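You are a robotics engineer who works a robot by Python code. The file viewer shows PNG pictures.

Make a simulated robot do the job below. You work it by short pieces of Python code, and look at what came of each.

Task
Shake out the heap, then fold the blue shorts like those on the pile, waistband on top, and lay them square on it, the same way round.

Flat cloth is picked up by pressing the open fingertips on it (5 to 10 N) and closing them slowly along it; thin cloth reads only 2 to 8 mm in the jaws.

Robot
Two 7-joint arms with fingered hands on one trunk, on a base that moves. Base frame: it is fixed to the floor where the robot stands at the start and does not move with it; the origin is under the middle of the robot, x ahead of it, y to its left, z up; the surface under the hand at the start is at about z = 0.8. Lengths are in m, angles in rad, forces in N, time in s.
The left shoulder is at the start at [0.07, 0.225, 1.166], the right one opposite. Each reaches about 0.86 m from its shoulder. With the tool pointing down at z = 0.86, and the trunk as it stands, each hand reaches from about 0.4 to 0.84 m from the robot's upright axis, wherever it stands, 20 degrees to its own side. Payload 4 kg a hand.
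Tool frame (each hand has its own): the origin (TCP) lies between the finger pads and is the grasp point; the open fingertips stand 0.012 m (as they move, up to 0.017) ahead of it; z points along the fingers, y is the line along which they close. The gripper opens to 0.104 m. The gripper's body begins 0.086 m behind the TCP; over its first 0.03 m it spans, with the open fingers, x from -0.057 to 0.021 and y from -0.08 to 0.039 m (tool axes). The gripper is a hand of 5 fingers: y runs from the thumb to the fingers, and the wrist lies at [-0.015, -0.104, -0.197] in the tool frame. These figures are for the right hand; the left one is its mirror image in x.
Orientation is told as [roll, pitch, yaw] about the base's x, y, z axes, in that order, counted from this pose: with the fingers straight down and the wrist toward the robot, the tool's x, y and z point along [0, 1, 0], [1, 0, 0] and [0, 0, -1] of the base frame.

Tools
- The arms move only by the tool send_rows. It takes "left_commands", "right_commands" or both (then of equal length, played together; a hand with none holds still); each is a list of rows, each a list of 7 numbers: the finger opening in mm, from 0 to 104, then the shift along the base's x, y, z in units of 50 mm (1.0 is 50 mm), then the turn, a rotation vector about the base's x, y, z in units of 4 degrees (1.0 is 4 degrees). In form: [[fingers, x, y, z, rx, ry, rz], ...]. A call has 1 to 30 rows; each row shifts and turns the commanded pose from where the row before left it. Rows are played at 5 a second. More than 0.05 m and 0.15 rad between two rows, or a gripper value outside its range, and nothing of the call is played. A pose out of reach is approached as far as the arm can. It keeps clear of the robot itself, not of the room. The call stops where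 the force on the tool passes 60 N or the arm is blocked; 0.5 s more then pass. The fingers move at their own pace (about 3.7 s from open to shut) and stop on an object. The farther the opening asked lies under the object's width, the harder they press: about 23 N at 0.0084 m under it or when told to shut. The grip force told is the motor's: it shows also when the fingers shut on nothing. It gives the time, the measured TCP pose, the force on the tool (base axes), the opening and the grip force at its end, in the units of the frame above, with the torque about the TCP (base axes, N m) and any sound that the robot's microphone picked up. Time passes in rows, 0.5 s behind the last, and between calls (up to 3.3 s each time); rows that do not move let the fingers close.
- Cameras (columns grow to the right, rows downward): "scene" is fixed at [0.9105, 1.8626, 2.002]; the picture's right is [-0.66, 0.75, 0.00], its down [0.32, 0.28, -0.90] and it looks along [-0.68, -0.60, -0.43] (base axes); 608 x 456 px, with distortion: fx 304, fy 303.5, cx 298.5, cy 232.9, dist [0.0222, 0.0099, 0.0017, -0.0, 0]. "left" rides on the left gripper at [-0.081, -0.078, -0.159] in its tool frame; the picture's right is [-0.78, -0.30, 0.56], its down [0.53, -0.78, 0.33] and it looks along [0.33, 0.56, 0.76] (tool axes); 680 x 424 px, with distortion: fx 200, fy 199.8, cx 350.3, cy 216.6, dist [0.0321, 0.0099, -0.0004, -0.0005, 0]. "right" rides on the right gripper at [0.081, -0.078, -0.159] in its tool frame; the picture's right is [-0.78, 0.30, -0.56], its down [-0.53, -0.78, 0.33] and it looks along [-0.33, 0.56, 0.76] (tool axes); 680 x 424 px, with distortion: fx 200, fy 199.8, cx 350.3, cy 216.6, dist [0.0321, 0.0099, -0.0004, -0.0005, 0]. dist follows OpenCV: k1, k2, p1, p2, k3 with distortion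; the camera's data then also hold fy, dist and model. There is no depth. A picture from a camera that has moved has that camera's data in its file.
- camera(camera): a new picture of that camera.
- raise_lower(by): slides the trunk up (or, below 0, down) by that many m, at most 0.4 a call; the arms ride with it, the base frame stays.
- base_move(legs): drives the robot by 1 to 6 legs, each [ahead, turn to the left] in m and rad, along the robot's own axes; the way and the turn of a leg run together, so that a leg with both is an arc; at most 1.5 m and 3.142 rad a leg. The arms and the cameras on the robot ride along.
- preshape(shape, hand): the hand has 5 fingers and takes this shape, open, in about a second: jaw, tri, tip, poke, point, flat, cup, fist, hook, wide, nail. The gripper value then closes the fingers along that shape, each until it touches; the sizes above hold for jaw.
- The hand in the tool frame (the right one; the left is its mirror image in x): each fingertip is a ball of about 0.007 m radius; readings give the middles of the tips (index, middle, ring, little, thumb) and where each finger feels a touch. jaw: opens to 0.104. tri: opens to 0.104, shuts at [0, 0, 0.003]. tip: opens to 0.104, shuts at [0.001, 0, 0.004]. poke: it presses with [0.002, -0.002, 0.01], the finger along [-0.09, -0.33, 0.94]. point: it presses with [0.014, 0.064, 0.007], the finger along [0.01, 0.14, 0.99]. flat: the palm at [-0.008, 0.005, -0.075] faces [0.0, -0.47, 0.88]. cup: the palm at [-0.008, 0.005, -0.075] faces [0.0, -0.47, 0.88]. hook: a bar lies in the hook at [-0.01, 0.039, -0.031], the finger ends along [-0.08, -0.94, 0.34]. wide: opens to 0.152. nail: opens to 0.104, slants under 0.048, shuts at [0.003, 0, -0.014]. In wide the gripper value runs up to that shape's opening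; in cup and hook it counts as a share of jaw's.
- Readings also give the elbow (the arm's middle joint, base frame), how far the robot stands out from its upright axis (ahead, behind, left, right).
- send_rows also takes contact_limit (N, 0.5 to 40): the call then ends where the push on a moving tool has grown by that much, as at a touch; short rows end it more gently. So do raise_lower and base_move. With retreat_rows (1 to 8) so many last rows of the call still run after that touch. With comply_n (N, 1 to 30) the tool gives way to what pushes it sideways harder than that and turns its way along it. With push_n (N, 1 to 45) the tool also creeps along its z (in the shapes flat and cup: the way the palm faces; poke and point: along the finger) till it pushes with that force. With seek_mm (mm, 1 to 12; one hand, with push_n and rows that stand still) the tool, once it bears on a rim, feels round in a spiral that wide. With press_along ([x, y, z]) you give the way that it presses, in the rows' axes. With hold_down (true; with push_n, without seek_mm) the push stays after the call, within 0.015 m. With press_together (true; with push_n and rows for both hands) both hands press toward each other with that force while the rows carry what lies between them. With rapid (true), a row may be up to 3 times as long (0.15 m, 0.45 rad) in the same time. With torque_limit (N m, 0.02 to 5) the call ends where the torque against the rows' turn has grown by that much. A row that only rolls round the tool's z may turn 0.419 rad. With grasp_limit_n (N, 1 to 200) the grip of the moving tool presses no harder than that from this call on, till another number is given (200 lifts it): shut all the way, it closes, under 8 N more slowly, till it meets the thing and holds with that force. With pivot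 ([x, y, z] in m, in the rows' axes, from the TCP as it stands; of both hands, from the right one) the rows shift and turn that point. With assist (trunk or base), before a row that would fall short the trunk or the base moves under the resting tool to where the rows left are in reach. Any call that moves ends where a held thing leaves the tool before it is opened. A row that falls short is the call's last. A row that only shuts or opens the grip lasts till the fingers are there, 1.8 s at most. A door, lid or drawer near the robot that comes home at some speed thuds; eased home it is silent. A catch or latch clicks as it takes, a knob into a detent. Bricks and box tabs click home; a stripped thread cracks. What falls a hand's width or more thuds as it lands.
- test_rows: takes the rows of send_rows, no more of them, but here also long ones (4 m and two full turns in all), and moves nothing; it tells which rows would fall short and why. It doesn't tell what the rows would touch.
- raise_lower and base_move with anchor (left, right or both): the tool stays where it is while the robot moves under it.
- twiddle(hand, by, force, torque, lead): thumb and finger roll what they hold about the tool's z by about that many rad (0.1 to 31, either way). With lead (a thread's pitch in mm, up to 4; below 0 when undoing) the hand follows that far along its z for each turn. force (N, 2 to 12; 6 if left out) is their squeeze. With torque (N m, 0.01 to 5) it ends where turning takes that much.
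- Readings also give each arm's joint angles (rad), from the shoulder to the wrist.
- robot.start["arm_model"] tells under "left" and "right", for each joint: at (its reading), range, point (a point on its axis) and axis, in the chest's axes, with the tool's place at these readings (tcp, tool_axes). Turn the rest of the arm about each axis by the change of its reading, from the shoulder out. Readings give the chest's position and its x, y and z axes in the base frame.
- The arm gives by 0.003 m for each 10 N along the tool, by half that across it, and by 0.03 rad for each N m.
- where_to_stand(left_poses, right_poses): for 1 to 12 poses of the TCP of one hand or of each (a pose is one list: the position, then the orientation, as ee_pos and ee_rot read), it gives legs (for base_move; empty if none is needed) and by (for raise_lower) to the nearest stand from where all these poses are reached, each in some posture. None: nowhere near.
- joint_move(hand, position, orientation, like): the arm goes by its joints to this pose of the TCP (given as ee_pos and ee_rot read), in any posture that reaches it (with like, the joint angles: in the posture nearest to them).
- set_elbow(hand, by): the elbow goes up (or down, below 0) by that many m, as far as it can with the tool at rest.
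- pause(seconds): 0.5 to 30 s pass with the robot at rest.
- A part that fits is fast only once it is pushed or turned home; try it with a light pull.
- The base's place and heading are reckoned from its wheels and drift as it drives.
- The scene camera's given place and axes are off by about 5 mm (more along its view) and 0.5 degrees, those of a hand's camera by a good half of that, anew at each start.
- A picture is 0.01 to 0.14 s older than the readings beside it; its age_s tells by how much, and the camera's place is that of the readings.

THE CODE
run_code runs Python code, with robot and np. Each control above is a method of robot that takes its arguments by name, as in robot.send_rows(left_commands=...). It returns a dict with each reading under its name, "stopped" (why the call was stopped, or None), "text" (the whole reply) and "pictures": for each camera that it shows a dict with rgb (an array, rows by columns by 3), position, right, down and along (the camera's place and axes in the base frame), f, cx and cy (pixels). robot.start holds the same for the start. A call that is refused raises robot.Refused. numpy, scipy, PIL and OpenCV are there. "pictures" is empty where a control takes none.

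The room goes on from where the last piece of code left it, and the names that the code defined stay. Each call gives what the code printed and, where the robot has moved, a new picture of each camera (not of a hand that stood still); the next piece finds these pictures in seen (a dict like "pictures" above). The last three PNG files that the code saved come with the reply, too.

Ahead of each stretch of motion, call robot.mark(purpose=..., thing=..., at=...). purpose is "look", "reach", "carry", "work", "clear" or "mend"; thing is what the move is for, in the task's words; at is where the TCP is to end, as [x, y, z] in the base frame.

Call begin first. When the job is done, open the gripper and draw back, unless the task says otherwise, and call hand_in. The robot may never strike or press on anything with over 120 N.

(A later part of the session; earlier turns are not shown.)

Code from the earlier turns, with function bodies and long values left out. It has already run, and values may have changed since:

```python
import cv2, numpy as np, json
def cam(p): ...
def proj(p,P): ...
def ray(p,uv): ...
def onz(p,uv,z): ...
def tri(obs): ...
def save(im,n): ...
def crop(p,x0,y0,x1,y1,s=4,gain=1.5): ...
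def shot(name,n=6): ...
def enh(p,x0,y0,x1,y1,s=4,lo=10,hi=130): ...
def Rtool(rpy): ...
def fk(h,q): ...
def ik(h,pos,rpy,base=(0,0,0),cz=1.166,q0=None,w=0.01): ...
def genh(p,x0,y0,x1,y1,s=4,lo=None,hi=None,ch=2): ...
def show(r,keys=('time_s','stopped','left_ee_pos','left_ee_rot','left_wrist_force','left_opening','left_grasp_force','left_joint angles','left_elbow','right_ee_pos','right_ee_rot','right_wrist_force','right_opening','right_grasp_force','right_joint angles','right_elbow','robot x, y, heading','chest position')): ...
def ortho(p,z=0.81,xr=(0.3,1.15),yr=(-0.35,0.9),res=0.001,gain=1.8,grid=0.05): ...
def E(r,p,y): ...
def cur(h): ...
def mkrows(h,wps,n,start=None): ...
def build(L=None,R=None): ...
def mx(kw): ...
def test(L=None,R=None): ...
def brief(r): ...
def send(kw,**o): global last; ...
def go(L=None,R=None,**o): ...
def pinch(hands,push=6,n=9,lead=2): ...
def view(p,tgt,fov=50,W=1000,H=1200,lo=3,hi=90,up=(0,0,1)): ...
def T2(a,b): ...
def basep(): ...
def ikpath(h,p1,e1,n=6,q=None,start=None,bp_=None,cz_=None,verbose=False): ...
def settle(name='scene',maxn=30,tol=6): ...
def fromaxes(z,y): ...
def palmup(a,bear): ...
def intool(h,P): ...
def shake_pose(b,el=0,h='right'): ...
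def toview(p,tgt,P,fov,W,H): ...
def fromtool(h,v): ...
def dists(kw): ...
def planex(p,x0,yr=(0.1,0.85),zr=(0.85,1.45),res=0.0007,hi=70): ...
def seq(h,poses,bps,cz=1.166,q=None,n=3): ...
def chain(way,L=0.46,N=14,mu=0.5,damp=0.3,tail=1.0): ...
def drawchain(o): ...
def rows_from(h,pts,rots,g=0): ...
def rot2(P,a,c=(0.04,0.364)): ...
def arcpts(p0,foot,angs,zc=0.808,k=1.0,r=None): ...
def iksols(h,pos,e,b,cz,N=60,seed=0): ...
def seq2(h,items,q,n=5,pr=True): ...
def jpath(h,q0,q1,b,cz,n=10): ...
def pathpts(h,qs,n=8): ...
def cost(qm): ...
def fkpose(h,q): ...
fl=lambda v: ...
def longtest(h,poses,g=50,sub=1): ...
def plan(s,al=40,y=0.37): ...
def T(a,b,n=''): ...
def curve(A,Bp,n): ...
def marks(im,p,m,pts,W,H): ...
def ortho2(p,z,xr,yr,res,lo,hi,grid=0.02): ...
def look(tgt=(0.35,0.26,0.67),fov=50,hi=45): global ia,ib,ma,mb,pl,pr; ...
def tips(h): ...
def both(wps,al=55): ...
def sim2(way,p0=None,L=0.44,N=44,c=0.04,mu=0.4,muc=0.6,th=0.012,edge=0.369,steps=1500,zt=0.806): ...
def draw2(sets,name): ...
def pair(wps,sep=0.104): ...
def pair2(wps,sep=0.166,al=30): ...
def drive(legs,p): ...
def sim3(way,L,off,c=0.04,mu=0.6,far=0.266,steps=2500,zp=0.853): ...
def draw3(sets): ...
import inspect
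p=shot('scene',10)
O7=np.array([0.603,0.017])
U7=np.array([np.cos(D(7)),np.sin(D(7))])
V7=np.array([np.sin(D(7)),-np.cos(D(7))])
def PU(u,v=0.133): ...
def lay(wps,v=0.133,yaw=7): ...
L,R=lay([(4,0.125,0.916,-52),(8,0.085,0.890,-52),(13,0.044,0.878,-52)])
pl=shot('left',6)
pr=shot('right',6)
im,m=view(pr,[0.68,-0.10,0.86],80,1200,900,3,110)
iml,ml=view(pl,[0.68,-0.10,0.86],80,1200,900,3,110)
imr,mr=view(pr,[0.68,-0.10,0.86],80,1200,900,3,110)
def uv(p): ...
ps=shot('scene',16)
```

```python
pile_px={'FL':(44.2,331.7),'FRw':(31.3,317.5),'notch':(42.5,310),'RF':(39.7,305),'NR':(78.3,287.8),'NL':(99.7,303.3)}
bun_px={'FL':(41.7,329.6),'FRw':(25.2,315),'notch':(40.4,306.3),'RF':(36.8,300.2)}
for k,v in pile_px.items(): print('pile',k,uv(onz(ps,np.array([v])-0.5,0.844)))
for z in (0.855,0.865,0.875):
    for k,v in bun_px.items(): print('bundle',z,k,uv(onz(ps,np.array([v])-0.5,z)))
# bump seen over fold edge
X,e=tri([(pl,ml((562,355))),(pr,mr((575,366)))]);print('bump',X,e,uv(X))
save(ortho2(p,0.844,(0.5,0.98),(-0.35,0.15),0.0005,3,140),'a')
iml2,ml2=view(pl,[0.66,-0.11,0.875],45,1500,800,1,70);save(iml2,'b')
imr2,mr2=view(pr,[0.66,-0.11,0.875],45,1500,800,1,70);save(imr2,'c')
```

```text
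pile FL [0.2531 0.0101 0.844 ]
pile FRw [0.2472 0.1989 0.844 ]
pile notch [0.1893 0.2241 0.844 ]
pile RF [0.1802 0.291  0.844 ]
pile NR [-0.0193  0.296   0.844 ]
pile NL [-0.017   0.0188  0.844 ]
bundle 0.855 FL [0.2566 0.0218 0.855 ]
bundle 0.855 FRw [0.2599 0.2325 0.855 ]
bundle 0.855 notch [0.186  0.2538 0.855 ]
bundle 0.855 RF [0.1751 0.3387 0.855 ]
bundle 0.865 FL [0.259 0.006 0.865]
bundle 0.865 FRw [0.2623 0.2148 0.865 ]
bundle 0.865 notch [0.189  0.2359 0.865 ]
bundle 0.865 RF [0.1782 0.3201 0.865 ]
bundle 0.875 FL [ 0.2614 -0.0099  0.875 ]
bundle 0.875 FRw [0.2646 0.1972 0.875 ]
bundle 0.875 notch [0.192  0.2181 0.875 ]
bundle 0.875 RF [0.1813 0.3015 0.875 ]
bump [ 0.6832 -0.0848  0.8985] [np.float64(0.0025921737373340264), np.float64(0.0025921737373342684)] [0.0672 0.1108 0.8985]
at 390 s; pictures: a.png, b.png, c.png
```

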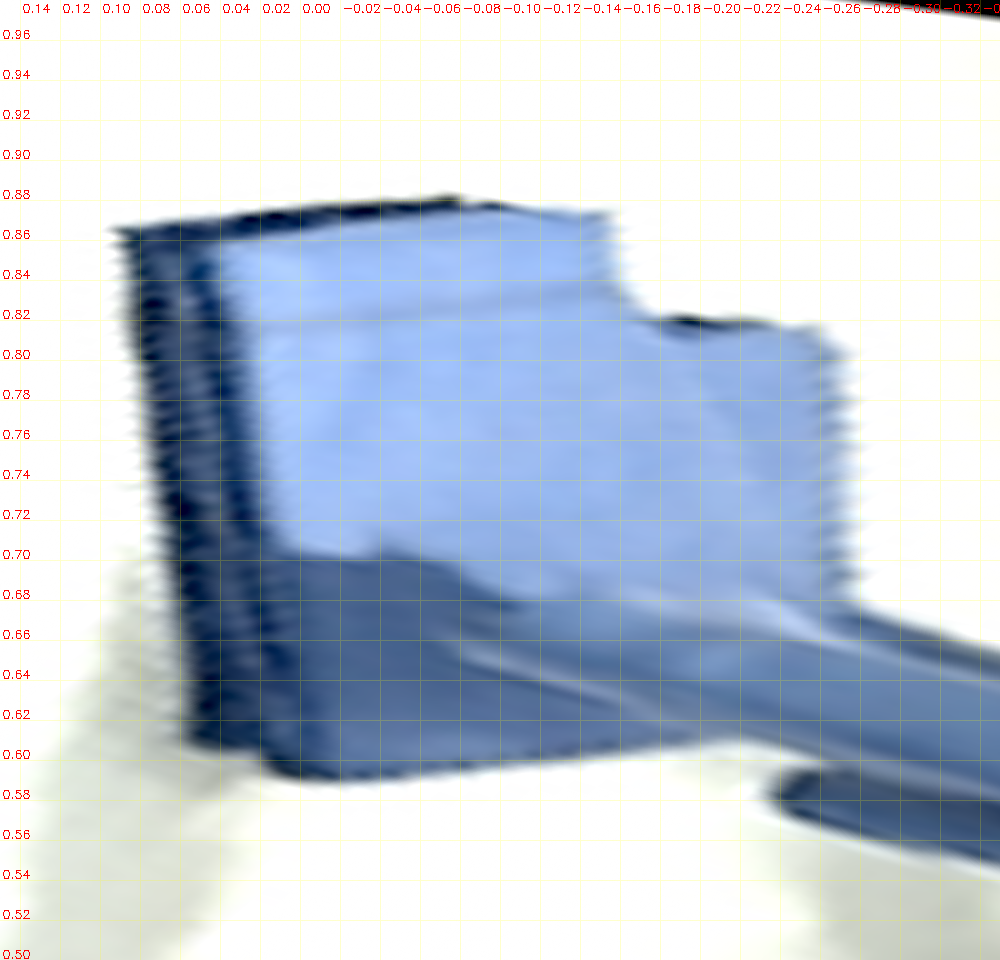

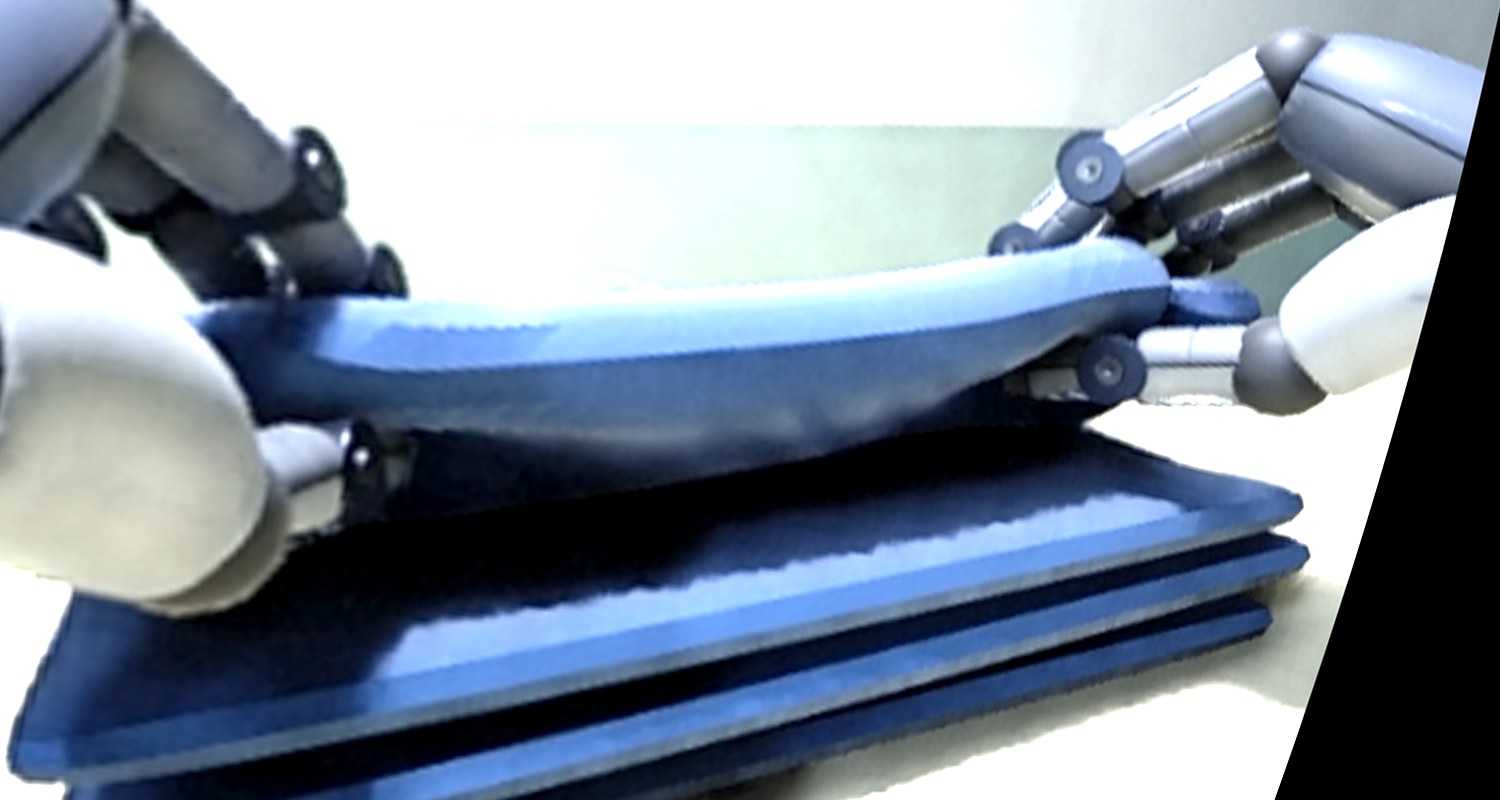

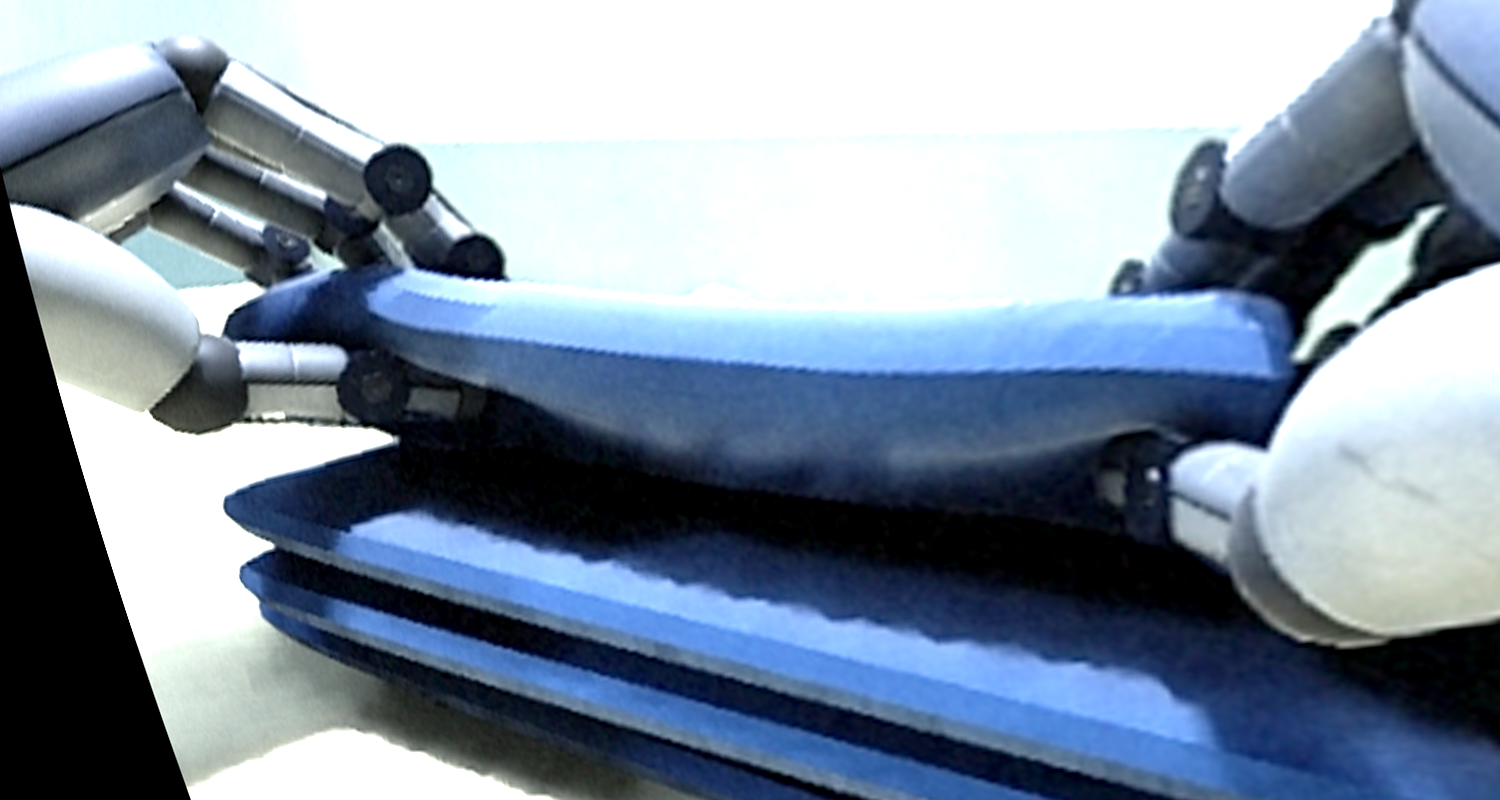

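```python
robot.mark(purpose='clear',thing='blue shorts',at=[0.67,-0.107,0.883])
L,R=lay([(2,0.040,0.873,-52)],v=0.131)
def yt(e): return e.apply([1,0,0])
for W in (L,R):
    n,p0,e,g=W[0]
    W.append((3,p0+yt(e)*0.001,e,8))
    W.append((10,p0+yt(e)*0.019+np.array([0,0,-0.004]),e,44))
    W.append((11,None,None,44))
print(yt(L[0][2]),yt(R[0][2]))
r=go(L,R)
print(tips('left'));print(tips('right'))
ps=shot('scene',12);pl=shot('left',6);pr=shot('right',6)
save(enh(ps,15,265,120,345,10,3,150),'a')
im,ml=view(pl,[0.68,-0.10,0.86],70,1300,900,2,100);save(im,'b')
im,mr=view(pr,[0.68,-0.10,0.86],70,1300,900,2,100);save(im,'c')
```

```text
[0.6111 0.075  0.788 ] [0.6111 0.075  0.788 ]
t 393.1 stopped None
left [0.66, -0.0249, 0.884] [-30.2 -52.    7.2] F [1.1, -0.3, -1.7] open 0.0439 grip 0.2 q [-0.035, -0.003, -0.297, 1.595, -0.093, 0.058, 0.396] elb [0.157, 0.149, 0.925]
right [0.6799, -0.1894, 0.8841] [ 29.7 -51.7   7.3] F [-2.4, -2.8, -2.3] open 0.0446 grip 0.1 q [0.105, 0.393, -0.36, 1.508, -0.597, 0.255, 1.309] elb [0.208, -0.413, 0.951]
   left joints allow a turn about the tool's z of: [5.236, -0.175]
   right joints allow a turn about the tool's z of: [1.92, -4.363]
[[ 0.679 -0.03   0.906]
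 [ 0.684 -0.014  0.901]
 [ 0.686  0.003  0.898]
 [ 0.683  0.021  0.902]
 [ 0.644 -0.028  0.859]]
[[ 0.697 -0.18   0.907]
 [ 0.706 -0.194  0.902]
 [ 0.712 -0.21   0.898]
 [ 0.713 -0.229  0.903]
 [ 0.663 -0.19   0.858]]
at 393 s; pictures: scene, right, left, a.png, b.png, c.png
```

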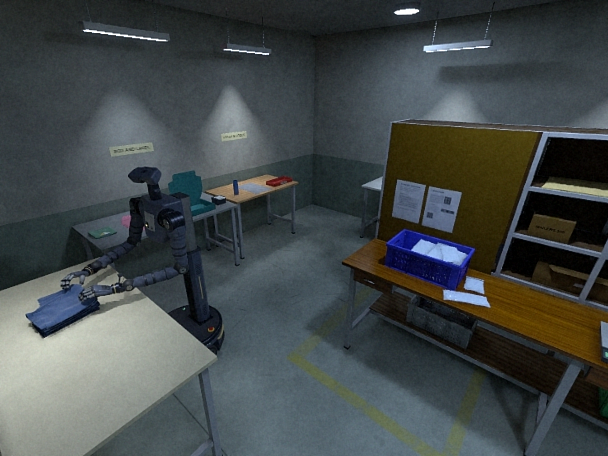

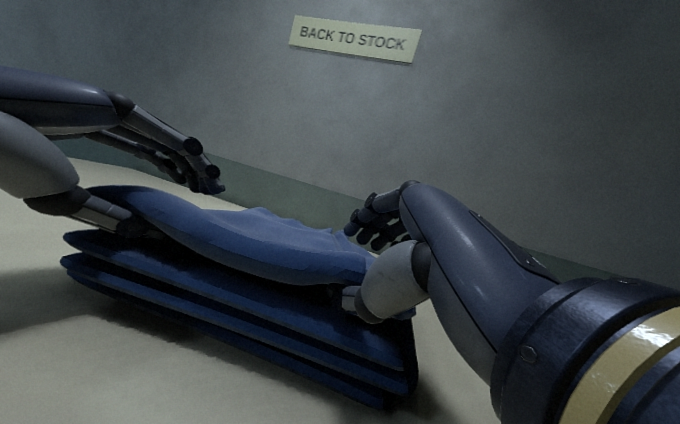

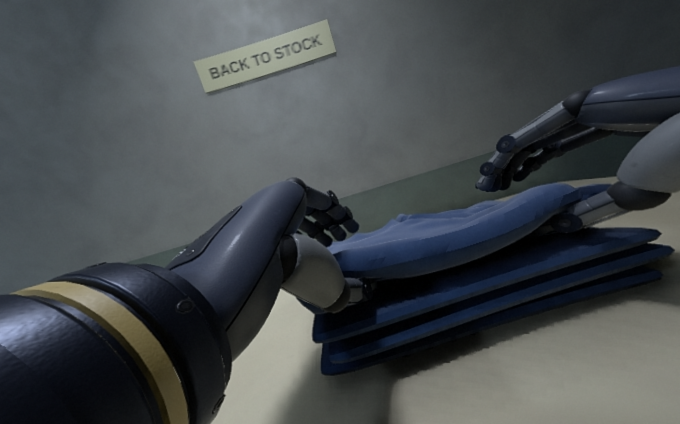

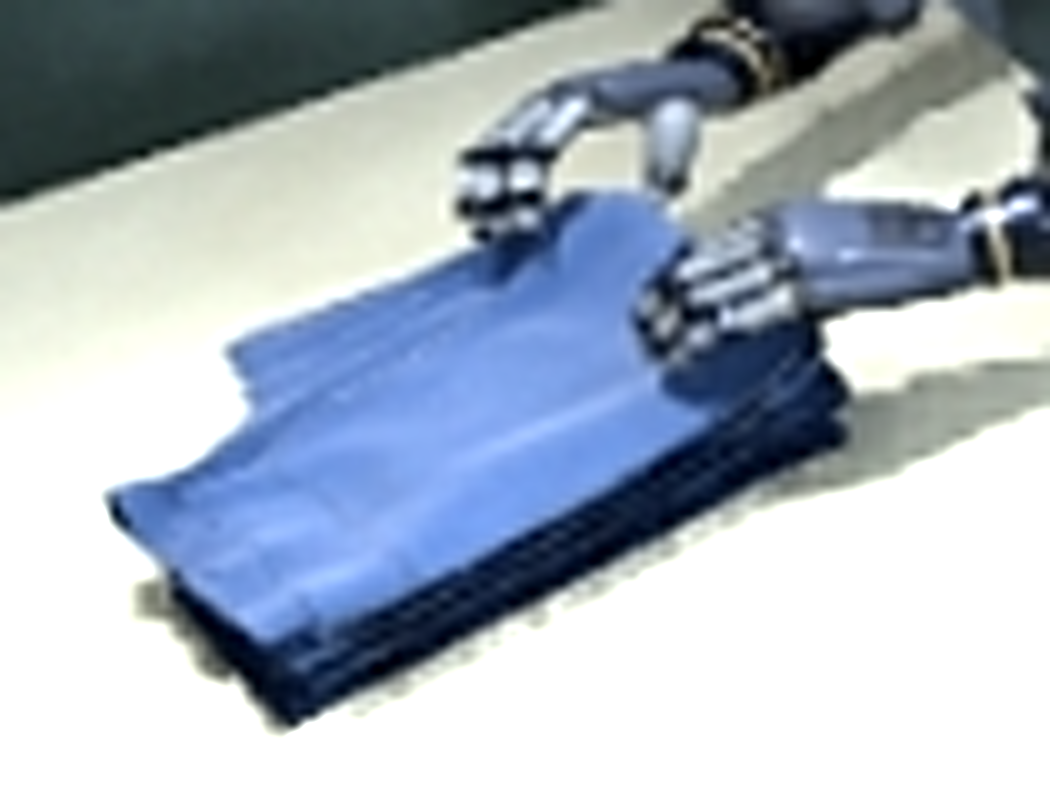

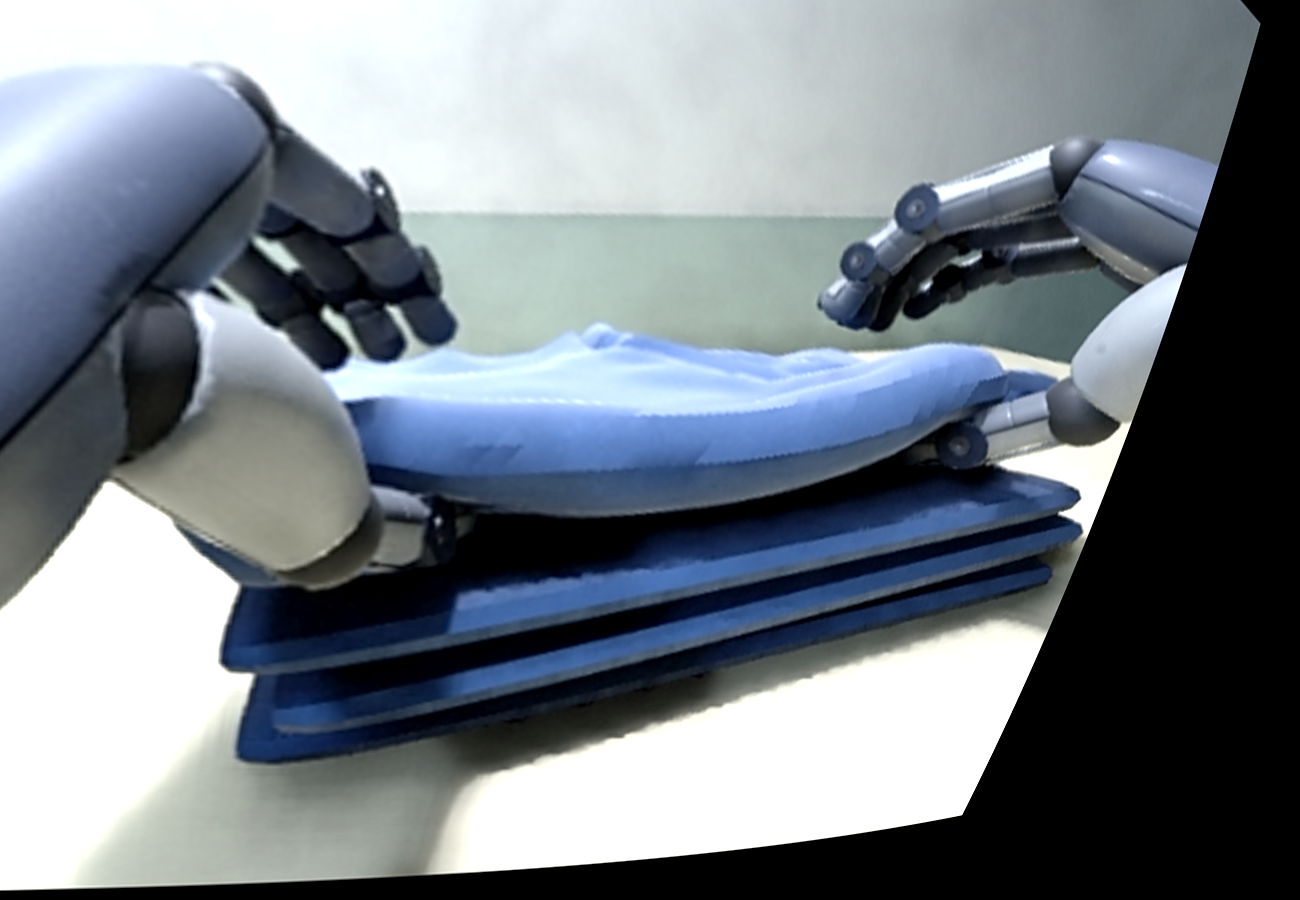

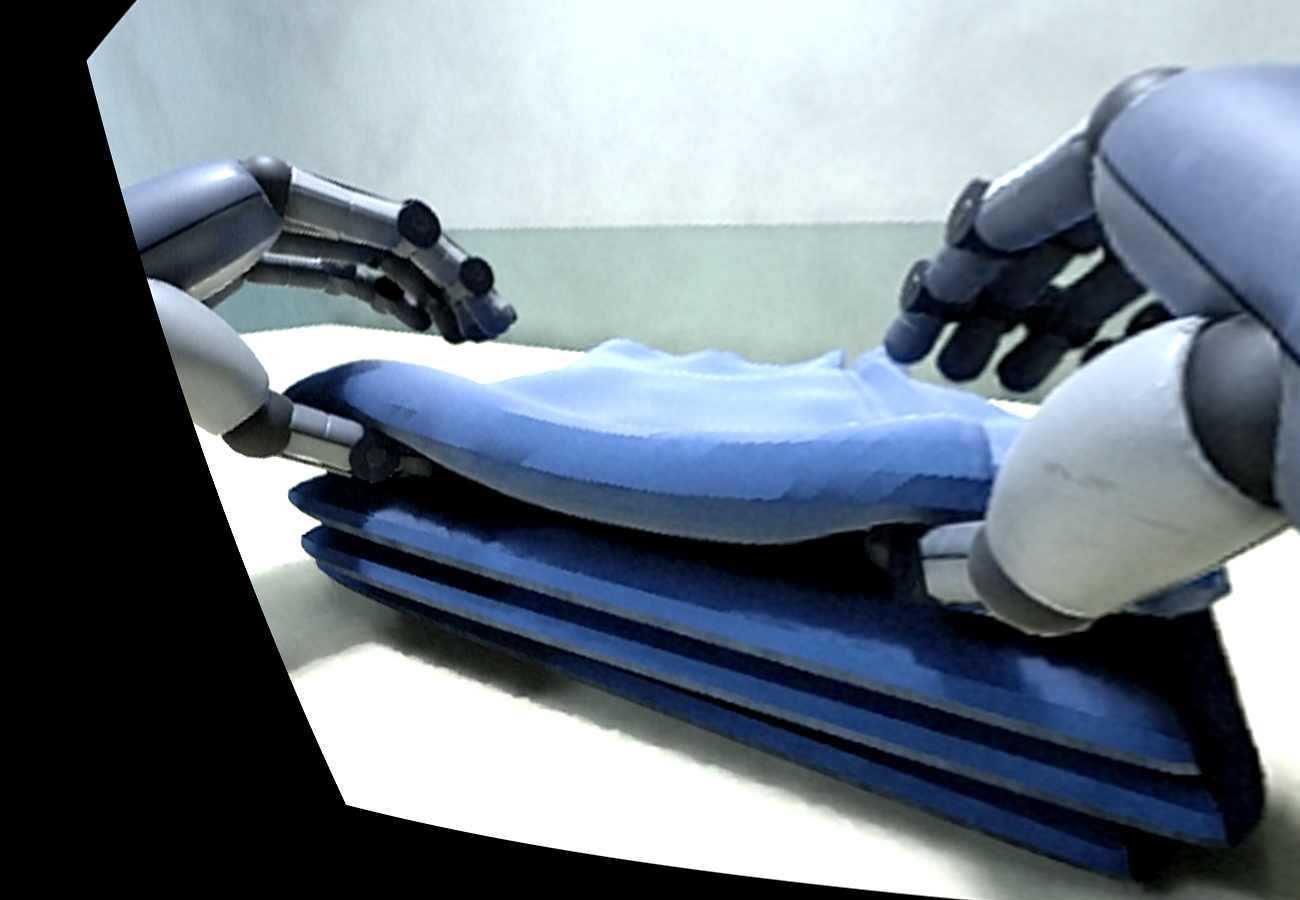

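```python
U3=np.r_[U7,0];V3=np.r_[V7,0]
WW={}
for h,s in (('left',-1),('right',1)):
    p0,e=cur(h);e=E(30*s,-52,7);y=yt(e)
    WW[h]=[(4,p0+y*0.011-U3*0.012+s*V3*0.012,e,66),(11,p0+y*0.018-U3*0.065+s*V3*0.052+np.array([0,0,0.001]),e,80)]
test(WW['left'],WW['right'])
robot.mark(purpose='clear',thing='blue shorts',at=[float(v) for v in WW['left'][-1][1]])
r=go(WW['left'],WW['right'])
print(tips('left'));print(tips('right'))
ps=shot('scene',12);pl=shot('left',6);pr=shot('right',6)
save(enh(ps,15,265,120,345,10,3,150),'a')
im,ml=view(pl,[0.68,-0.10,0.86],60,1300,900,2,100);save(im,'b')
im,mr=view(pr,[0.68,-0.10,0.86],60,1300,900,2,100);save(im,'c')
```

```text
{'left_commands': (np.float64(0.011), np.float64(0.001)), 'right_commands': (np.float64(0.011), np.float64(0.002))}
every row is in reach
left fingertips at the last pose, as now bent (base frame): [[0.619, 0.016, 0.922], [0.624, 0.031, 0.917], [0.626, 0.048, 0.913], [0.623, 0.066, 0.918], [0.584, 0.017, 0.874]]
right fingertips at the last pose, as now bent (base frame): [[0.65, -0.238, 0.921], [0.659, -0.251, 0.916], [0.665, -0.268, 0.913], [0.667, -0.286, 0.917], [0.617, -0.248, 0.874]]
t 395.6 stopped None
left [0.6001, 0.021, 0.8989] [-30.2 -52.    7.2] F [3.0, -2.2, -2.2] open 0.0795 grip 0.0 q [-0.22, 0.134, -0.274, 1.838, -0.051, 0.03, 0.433] elb [0.097, 0.194, 0.931]
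right [0.6326, -0.2468, 0.8996] [ 30.2 -52.1   6.9] F [-1.6, -0.7, -1.1] open 0.0782 grip 0.2 q [-0.07, 0.529, -0.248, 1.67, -0.531, 0.298, 1.332] elb [0.158, -0.457, 0.967]
   left joints allow a turn about the tool's z of: [5.061, -0.349]
   right joints allow a turn about the tool's z of: [3.491, -4.363]
[[0.63  0.018 0.936]
 [0.635 0.033 0.931]
 [0.637 0.05  0.927]
 [0.631 0.07  0.931]
 [0.573 0.015 0.859]]
[[ 0.66  -0.236  0.937]
 [ 0.669 -0.251  0.931]
 [ 0.676 -0.265  0.927]
 [ 0.673 -0.286  0.931]
 [ 0.605 -0.249  0.86 ]]
at 396 s; pictures: scene, right, left, a.png, b.png, c.png
```

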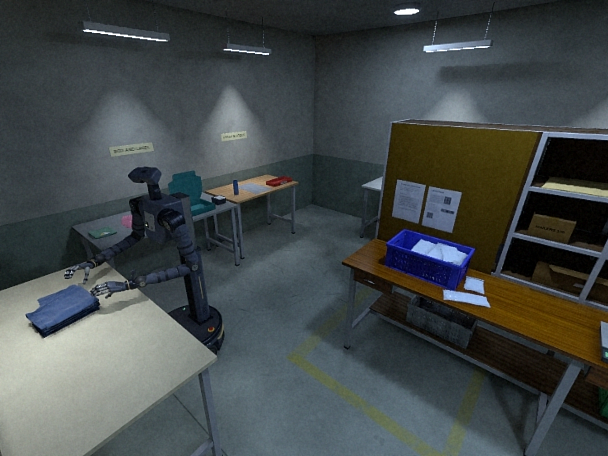

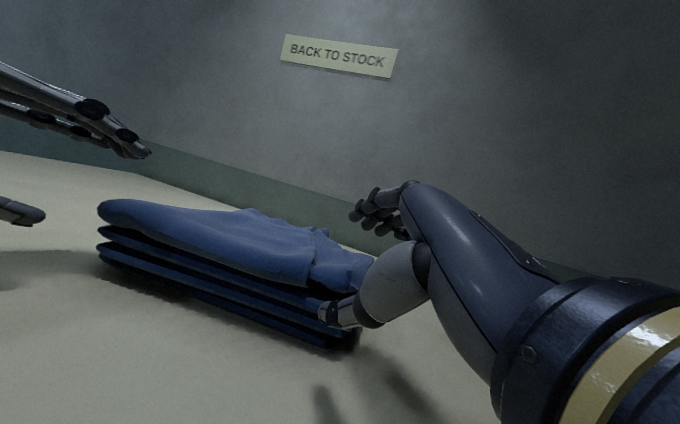

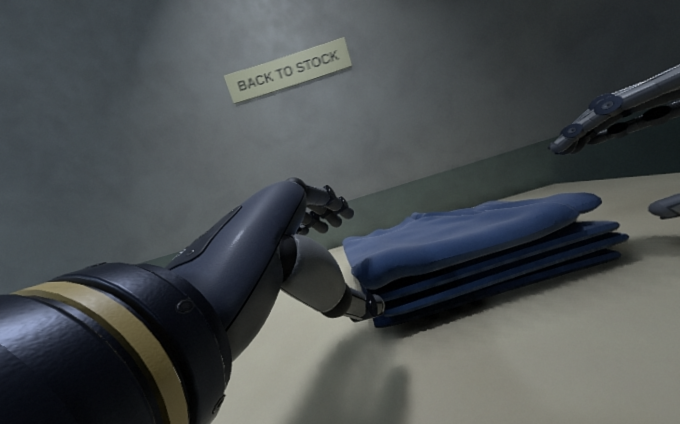

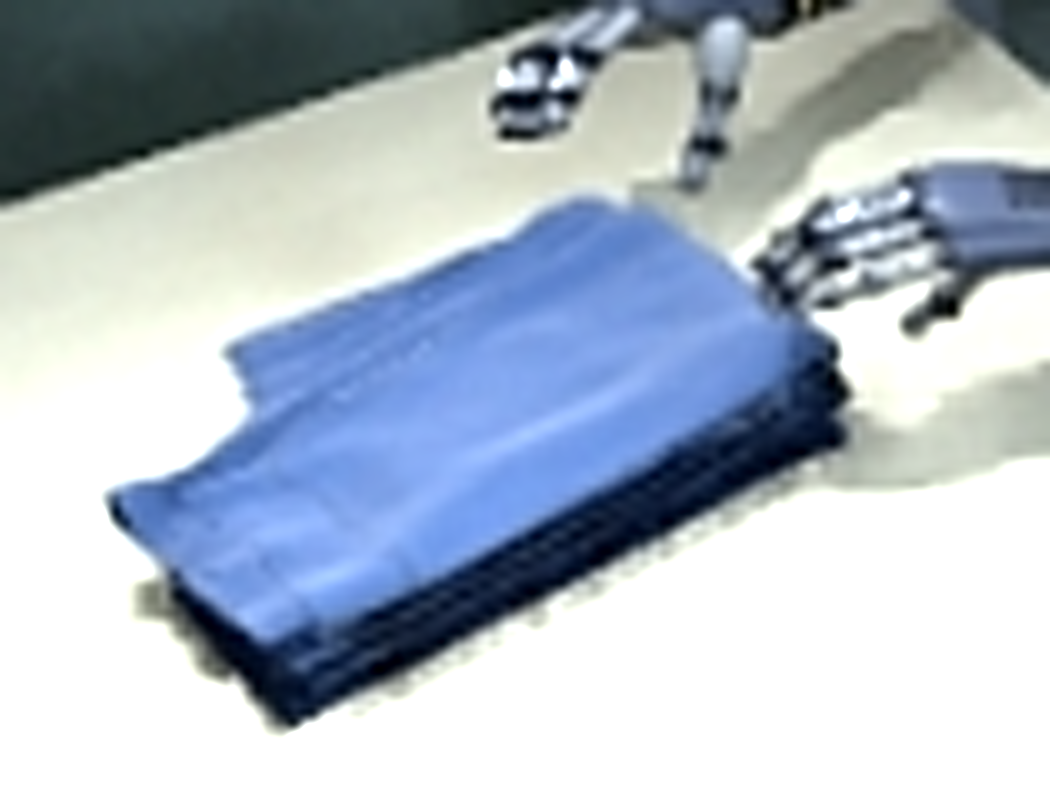

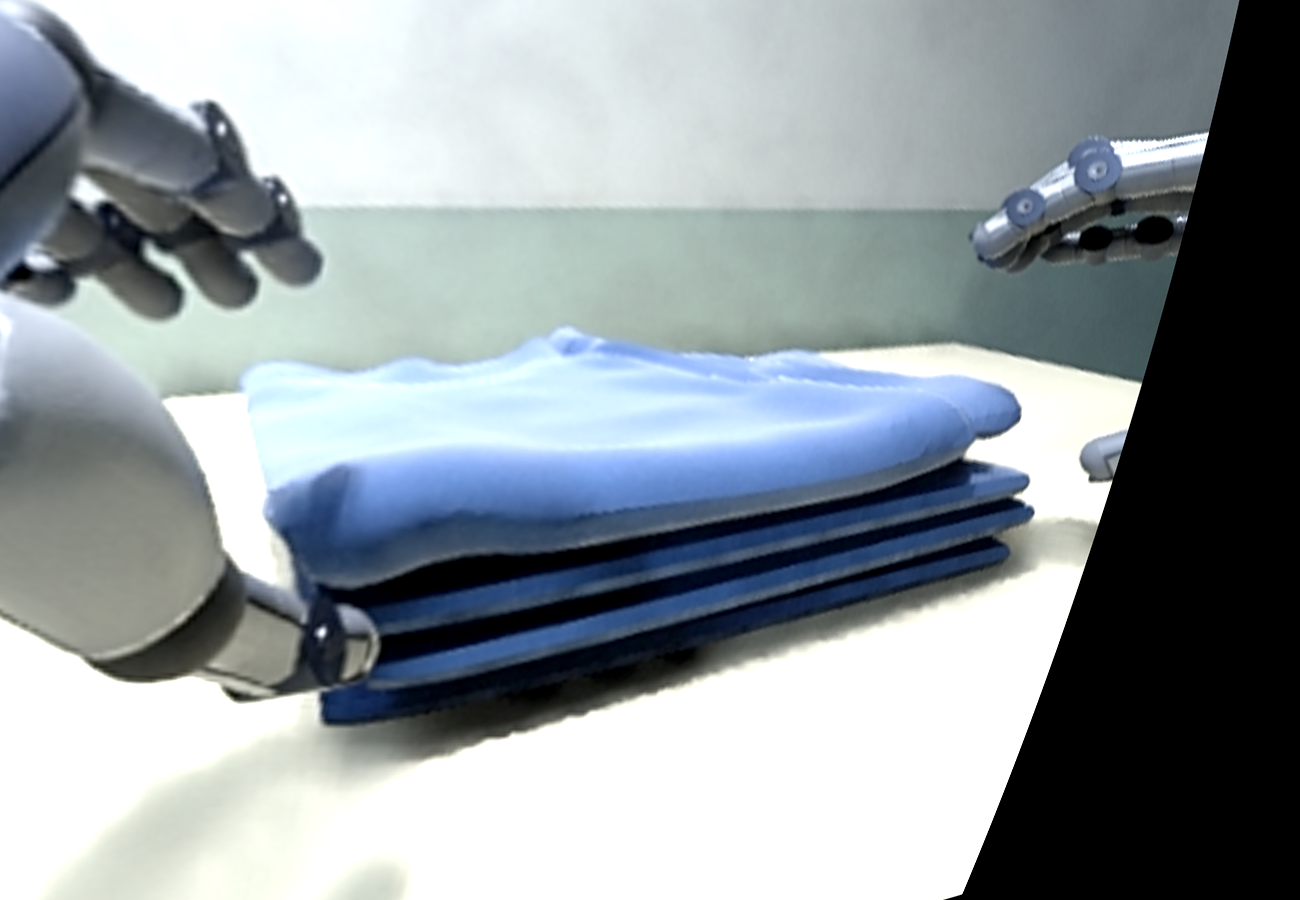

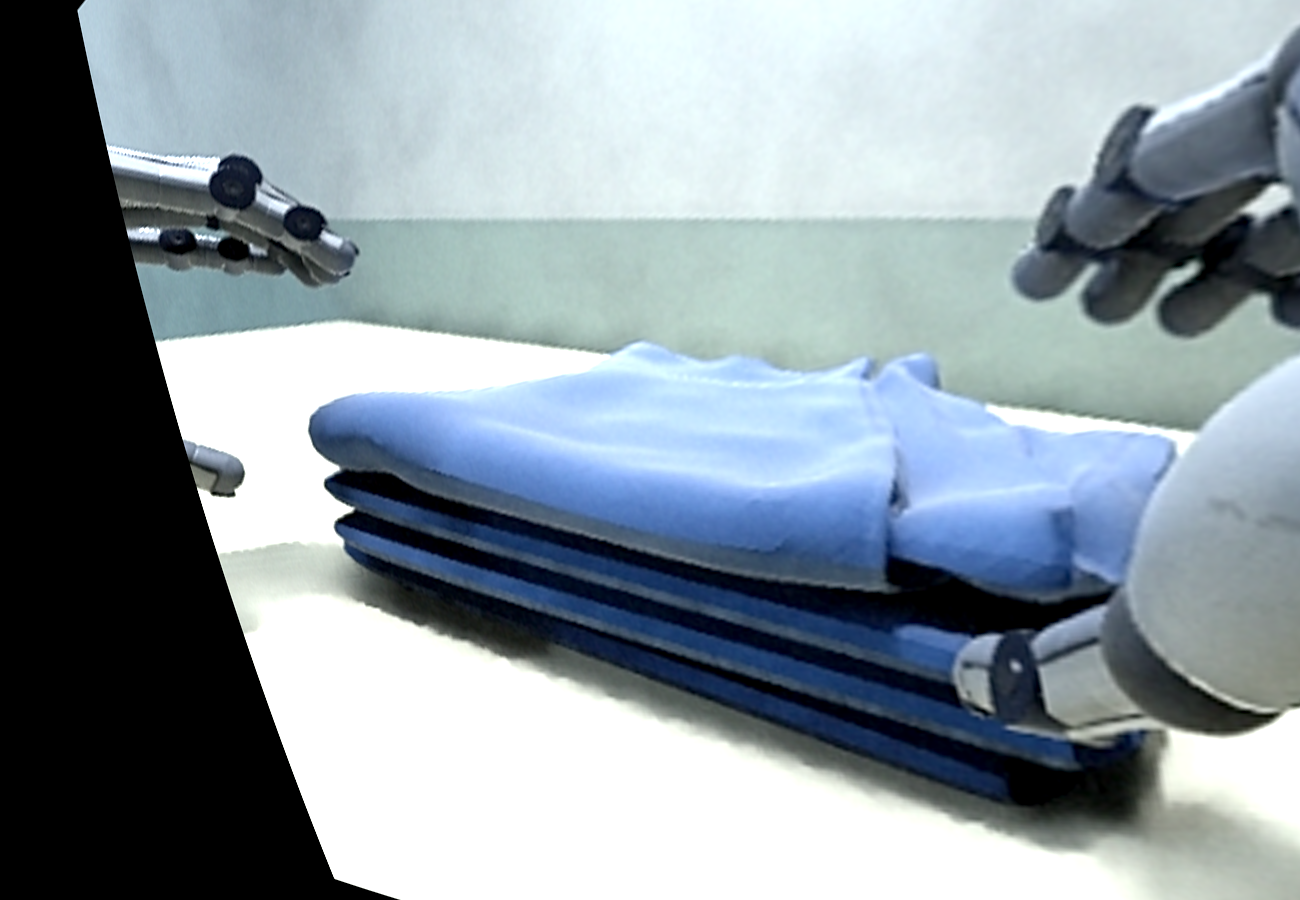

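```python
L=[(4,[0.585,0.035,0.96],E(-30,-45,7),88),(14,[0.585,0.08,1.06],E(-20,-5,5),104)]
R=[(4,[0.615,-0.262,0.96],E(30,-45,7),88),(14,[0.61,-0.31,1.06],E(20,-5,5),104)]
test(L,R)
robot.mark(purpose='clear',thing='blue shorts',at=[0.585,0.08,1.06])
r=go(L,R)
ps=shot('scene',16);pl=shot('left',10);pr=shot('right',10)
save(enh(ps,15,265,120,345,10,3,150),'a')
save(ortho2(pl,0.866,(0.54,0.94),(-0.33,0.11),0.0004,3,110),'b')
save(ortho2(pr,0.866,(0.54,0.94),(-0.33,0.11),0.0004,3,110),'c')
```

```text
{'left_commands': (np.float64(0.019), np.float64(0.072)), 'right_commands': (np.float64(0.019), np.float64(0.072))}
every row is in reach
left fingertips at the last pose, as now bent (base frame): [[0.633, 0.076, 1.062], [0.632, 0.092, 1.057], [0.63, 0.11, 1.055], [0.629, 0.129, 1.064], [0.538, 0.074, 1.053]]
right fingertips at the last pose, as now bent (base frame): [[0.657, -0.299, 1.062], [0.658, -0.315, 1.056], [0.66, -0.332, 1.053], [0.661, -0.35, 1.062], [0.563, -0.314, 1.052]]
t 398.9 stopped None
left [0.5854, 0.0798, 1.0607] [-20.1  -5.    4.9] F [-0.5, -2.0, -1.6] open 0.101 grip 0.0 q [0.456, 0.288, -0.197, 2.258, 0.435, -1.789, 0.674] elb [0.306, 0.248, 0.979]
right [0.6105, -0.3104, 1.0595] [19.9 -5.1  5.1] F [1.3, -2.0, -0.9] open 0.1026 grip 0.1 q [1.164, 1.293, -1.192, 2.079, 1.183, -0.852, 0.894] elb [0.263, -0.605, 1.219]
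   left joints allow a turn about the tool's z of: [4.014, -0.349]
   right joints allow a turn about the tool's z of: [2.269, -3.491]
at 399 s; pictures: scene, right, left, a.png, b.png, c.png
```

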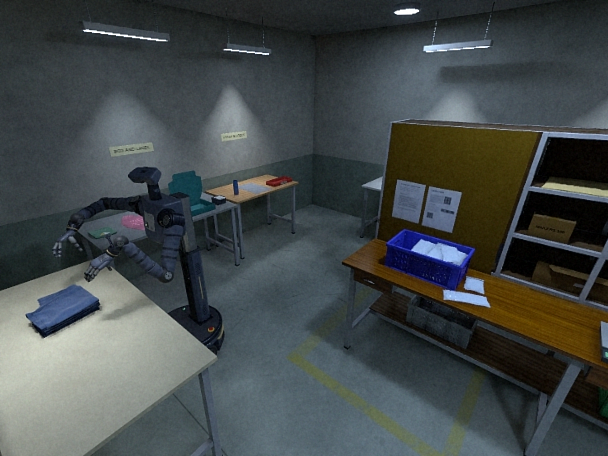

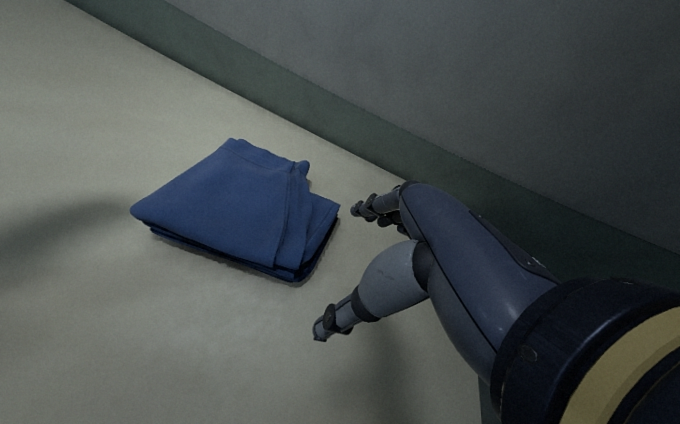

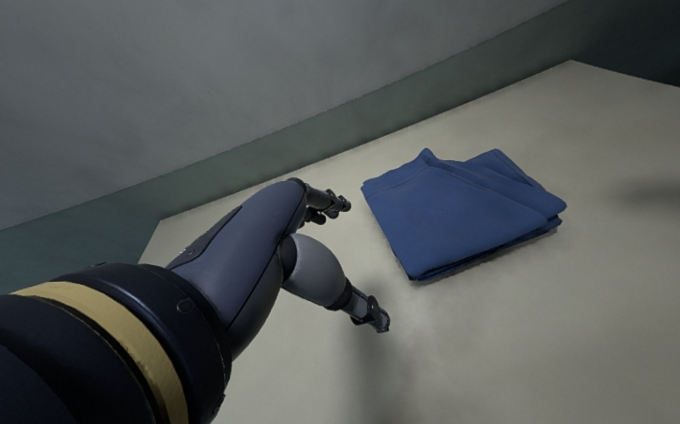

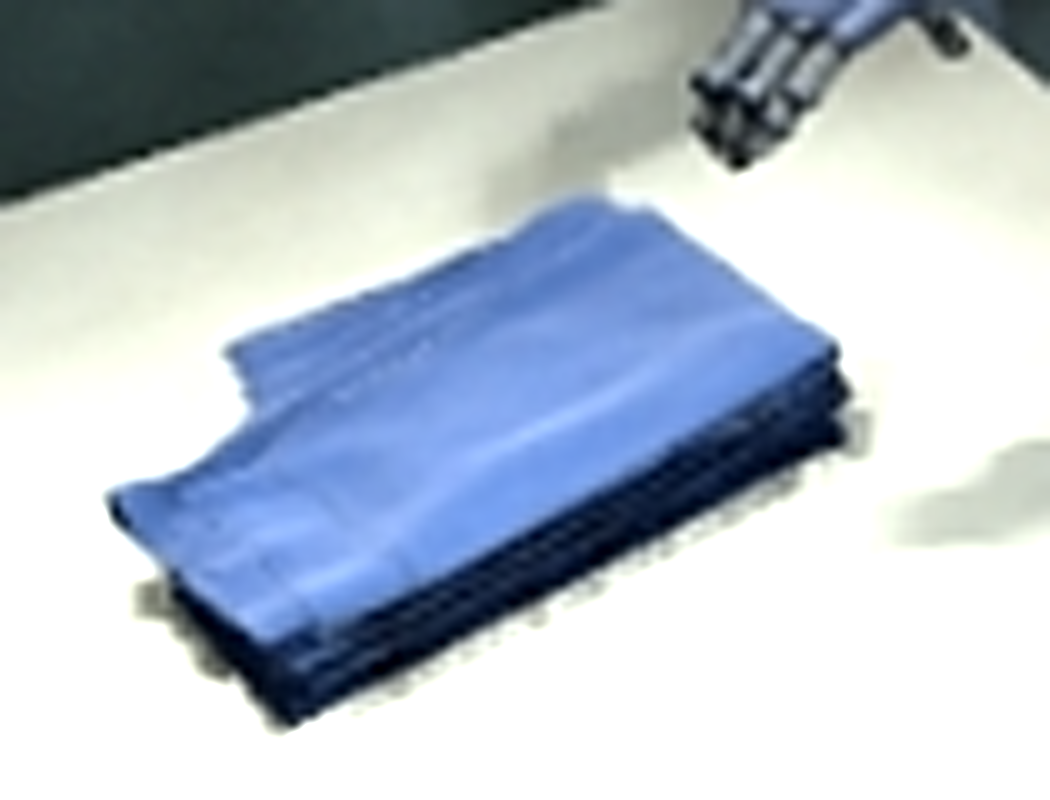

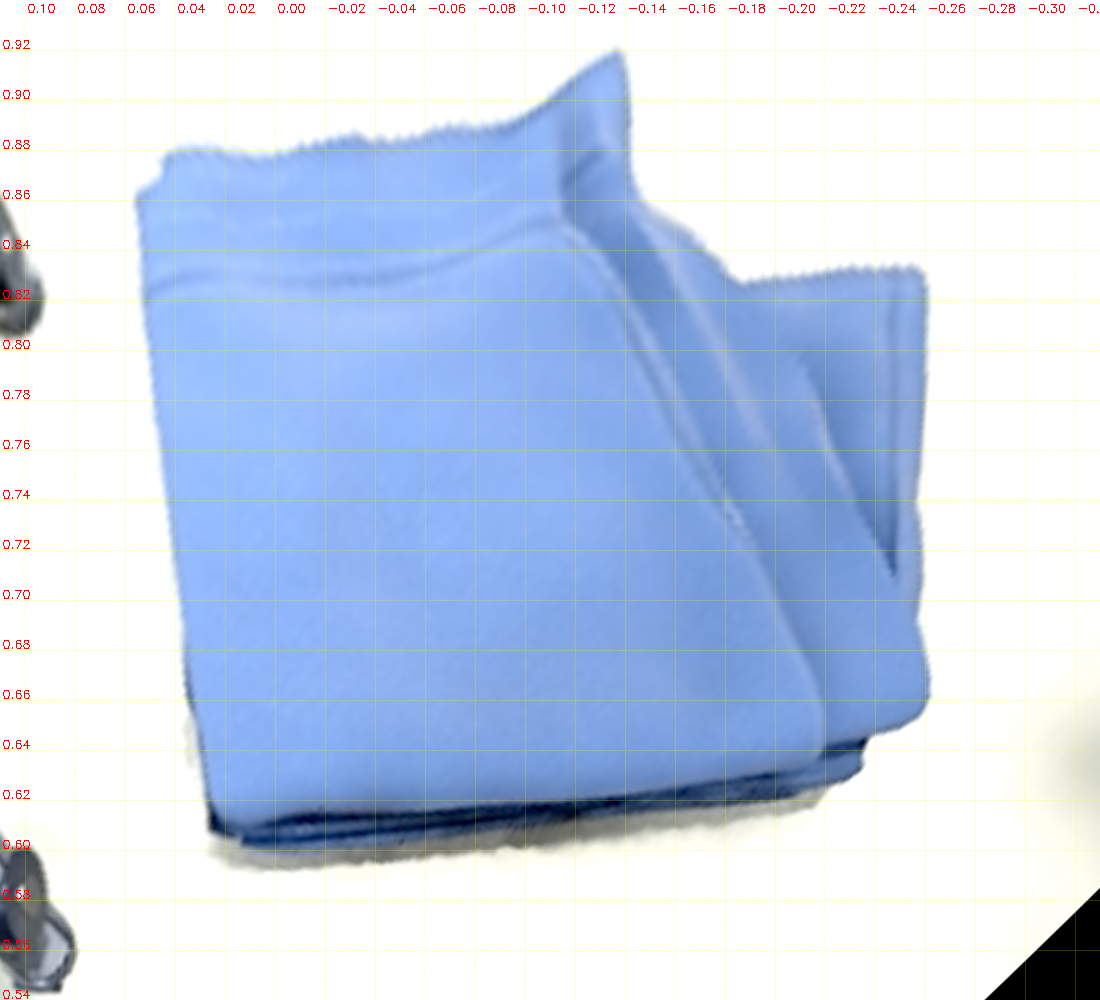

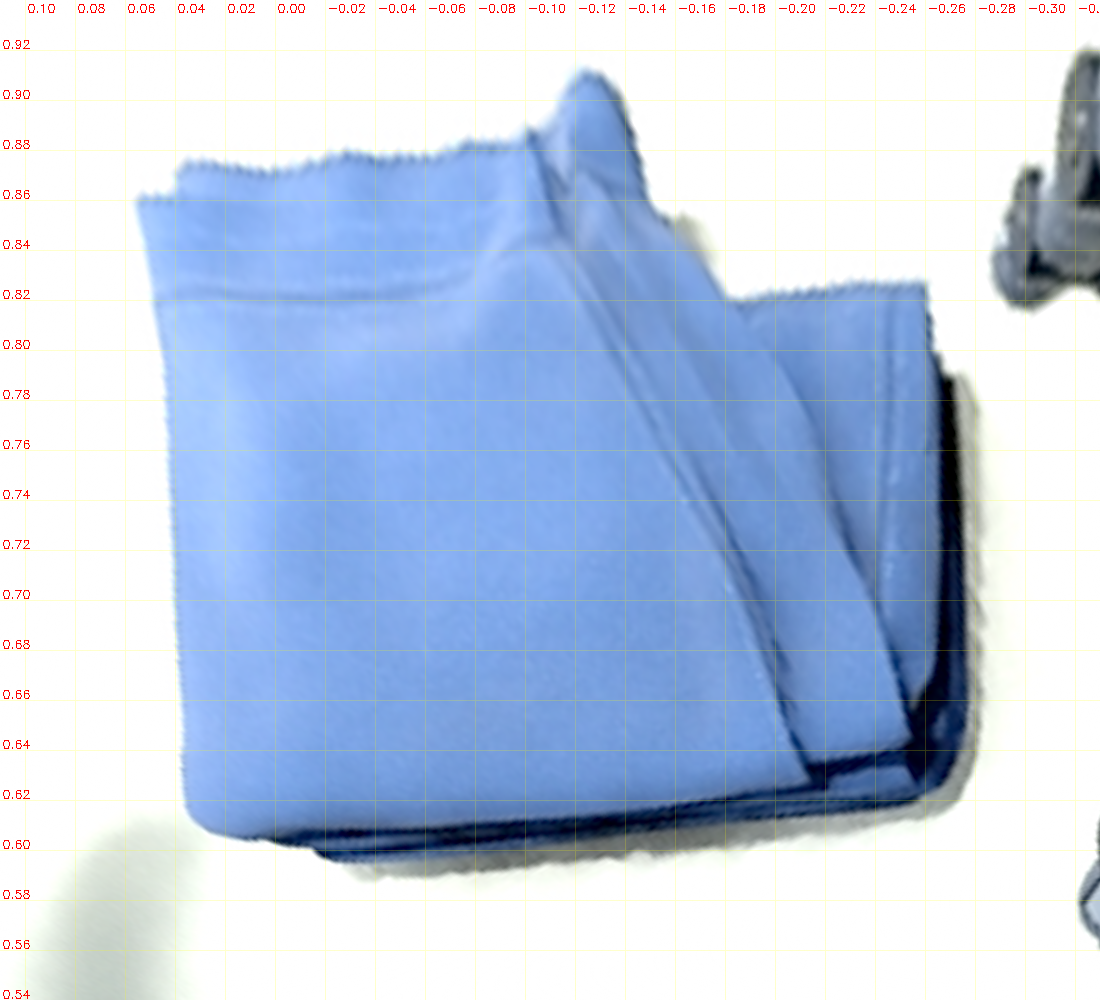

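```python
def o2w(px,py,x1=0.94,y1=0.11,res=0.0004,z=0.866): return np.array([x1-py*res,y1-px*res,z])
pts={'FL':((137,198),(138,200)),'wb tip':((620,50),(588,70)),'notch':((742,285),(735,300)),'RF':((922,270),(926,283)),'NR outer':((925,705),(915,738)),'NR inner':((822,755),(810,783)),'NL':((212,818),(190,810)),'wb seam R':((562,220),(555,240))}
for k,(a,b) in pts.items():
    X,e=tri([(pl,proj(pl,o2w(*a)[None])),(pr,proj(pr,o2w(*b)[None]))]);print(k,uv(X),np.round(e[0],4))
# pile outline from the earlier clean picture (z=0.848)
po=[(191,243),(275,252),(420,232),(560,203),(575,290),(622,350),(770,328),(780,362),(806,362),(812,660),(800,712),(262,782)]
PO=np.array([[0.98-py*0.0005,0.15-px*0.0005] for px,py in po])
for nm,p_ in (('a',pl),('b',pr)):
    im=np.ascontiguousarray(ortho2(p_,0.866,(0.54,0.94),(-0.33,0.11),0.0004,3,110))
    cv2.polylines(im,[np.c_[(0.11-PO[:,1])/0.0004,(0.94-PO[:,0])/0.0004].astype(np.int32)],True,(255,0,0),2)
    save(im,nm)
im,m=view(pr,[0.74,-0.10,0.86],48,1300,1000,8,90);save(im,'c')
```

```text
FL [ 0.2604 -0.0065  0.8658] 0.0003
wb tip [0.278  0.1827 0.8791] 0.0023
notch [0.1915 0.2263 0.8686] 0.0022
RF [0.1932 0.3027 0.8635] 0.002
NR outer [0.0133 0.2763 0.8696] 0.006
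NR inner [-0.0008  0.233   0.871 ] 0.0051
NL [ 0.0099 -0.0077  0.8743] 0.0017
wb seam R [0.2242 0.1581 0.8693] 0.0028
at 399 s; pictures: a.png, b.png, c.png
```

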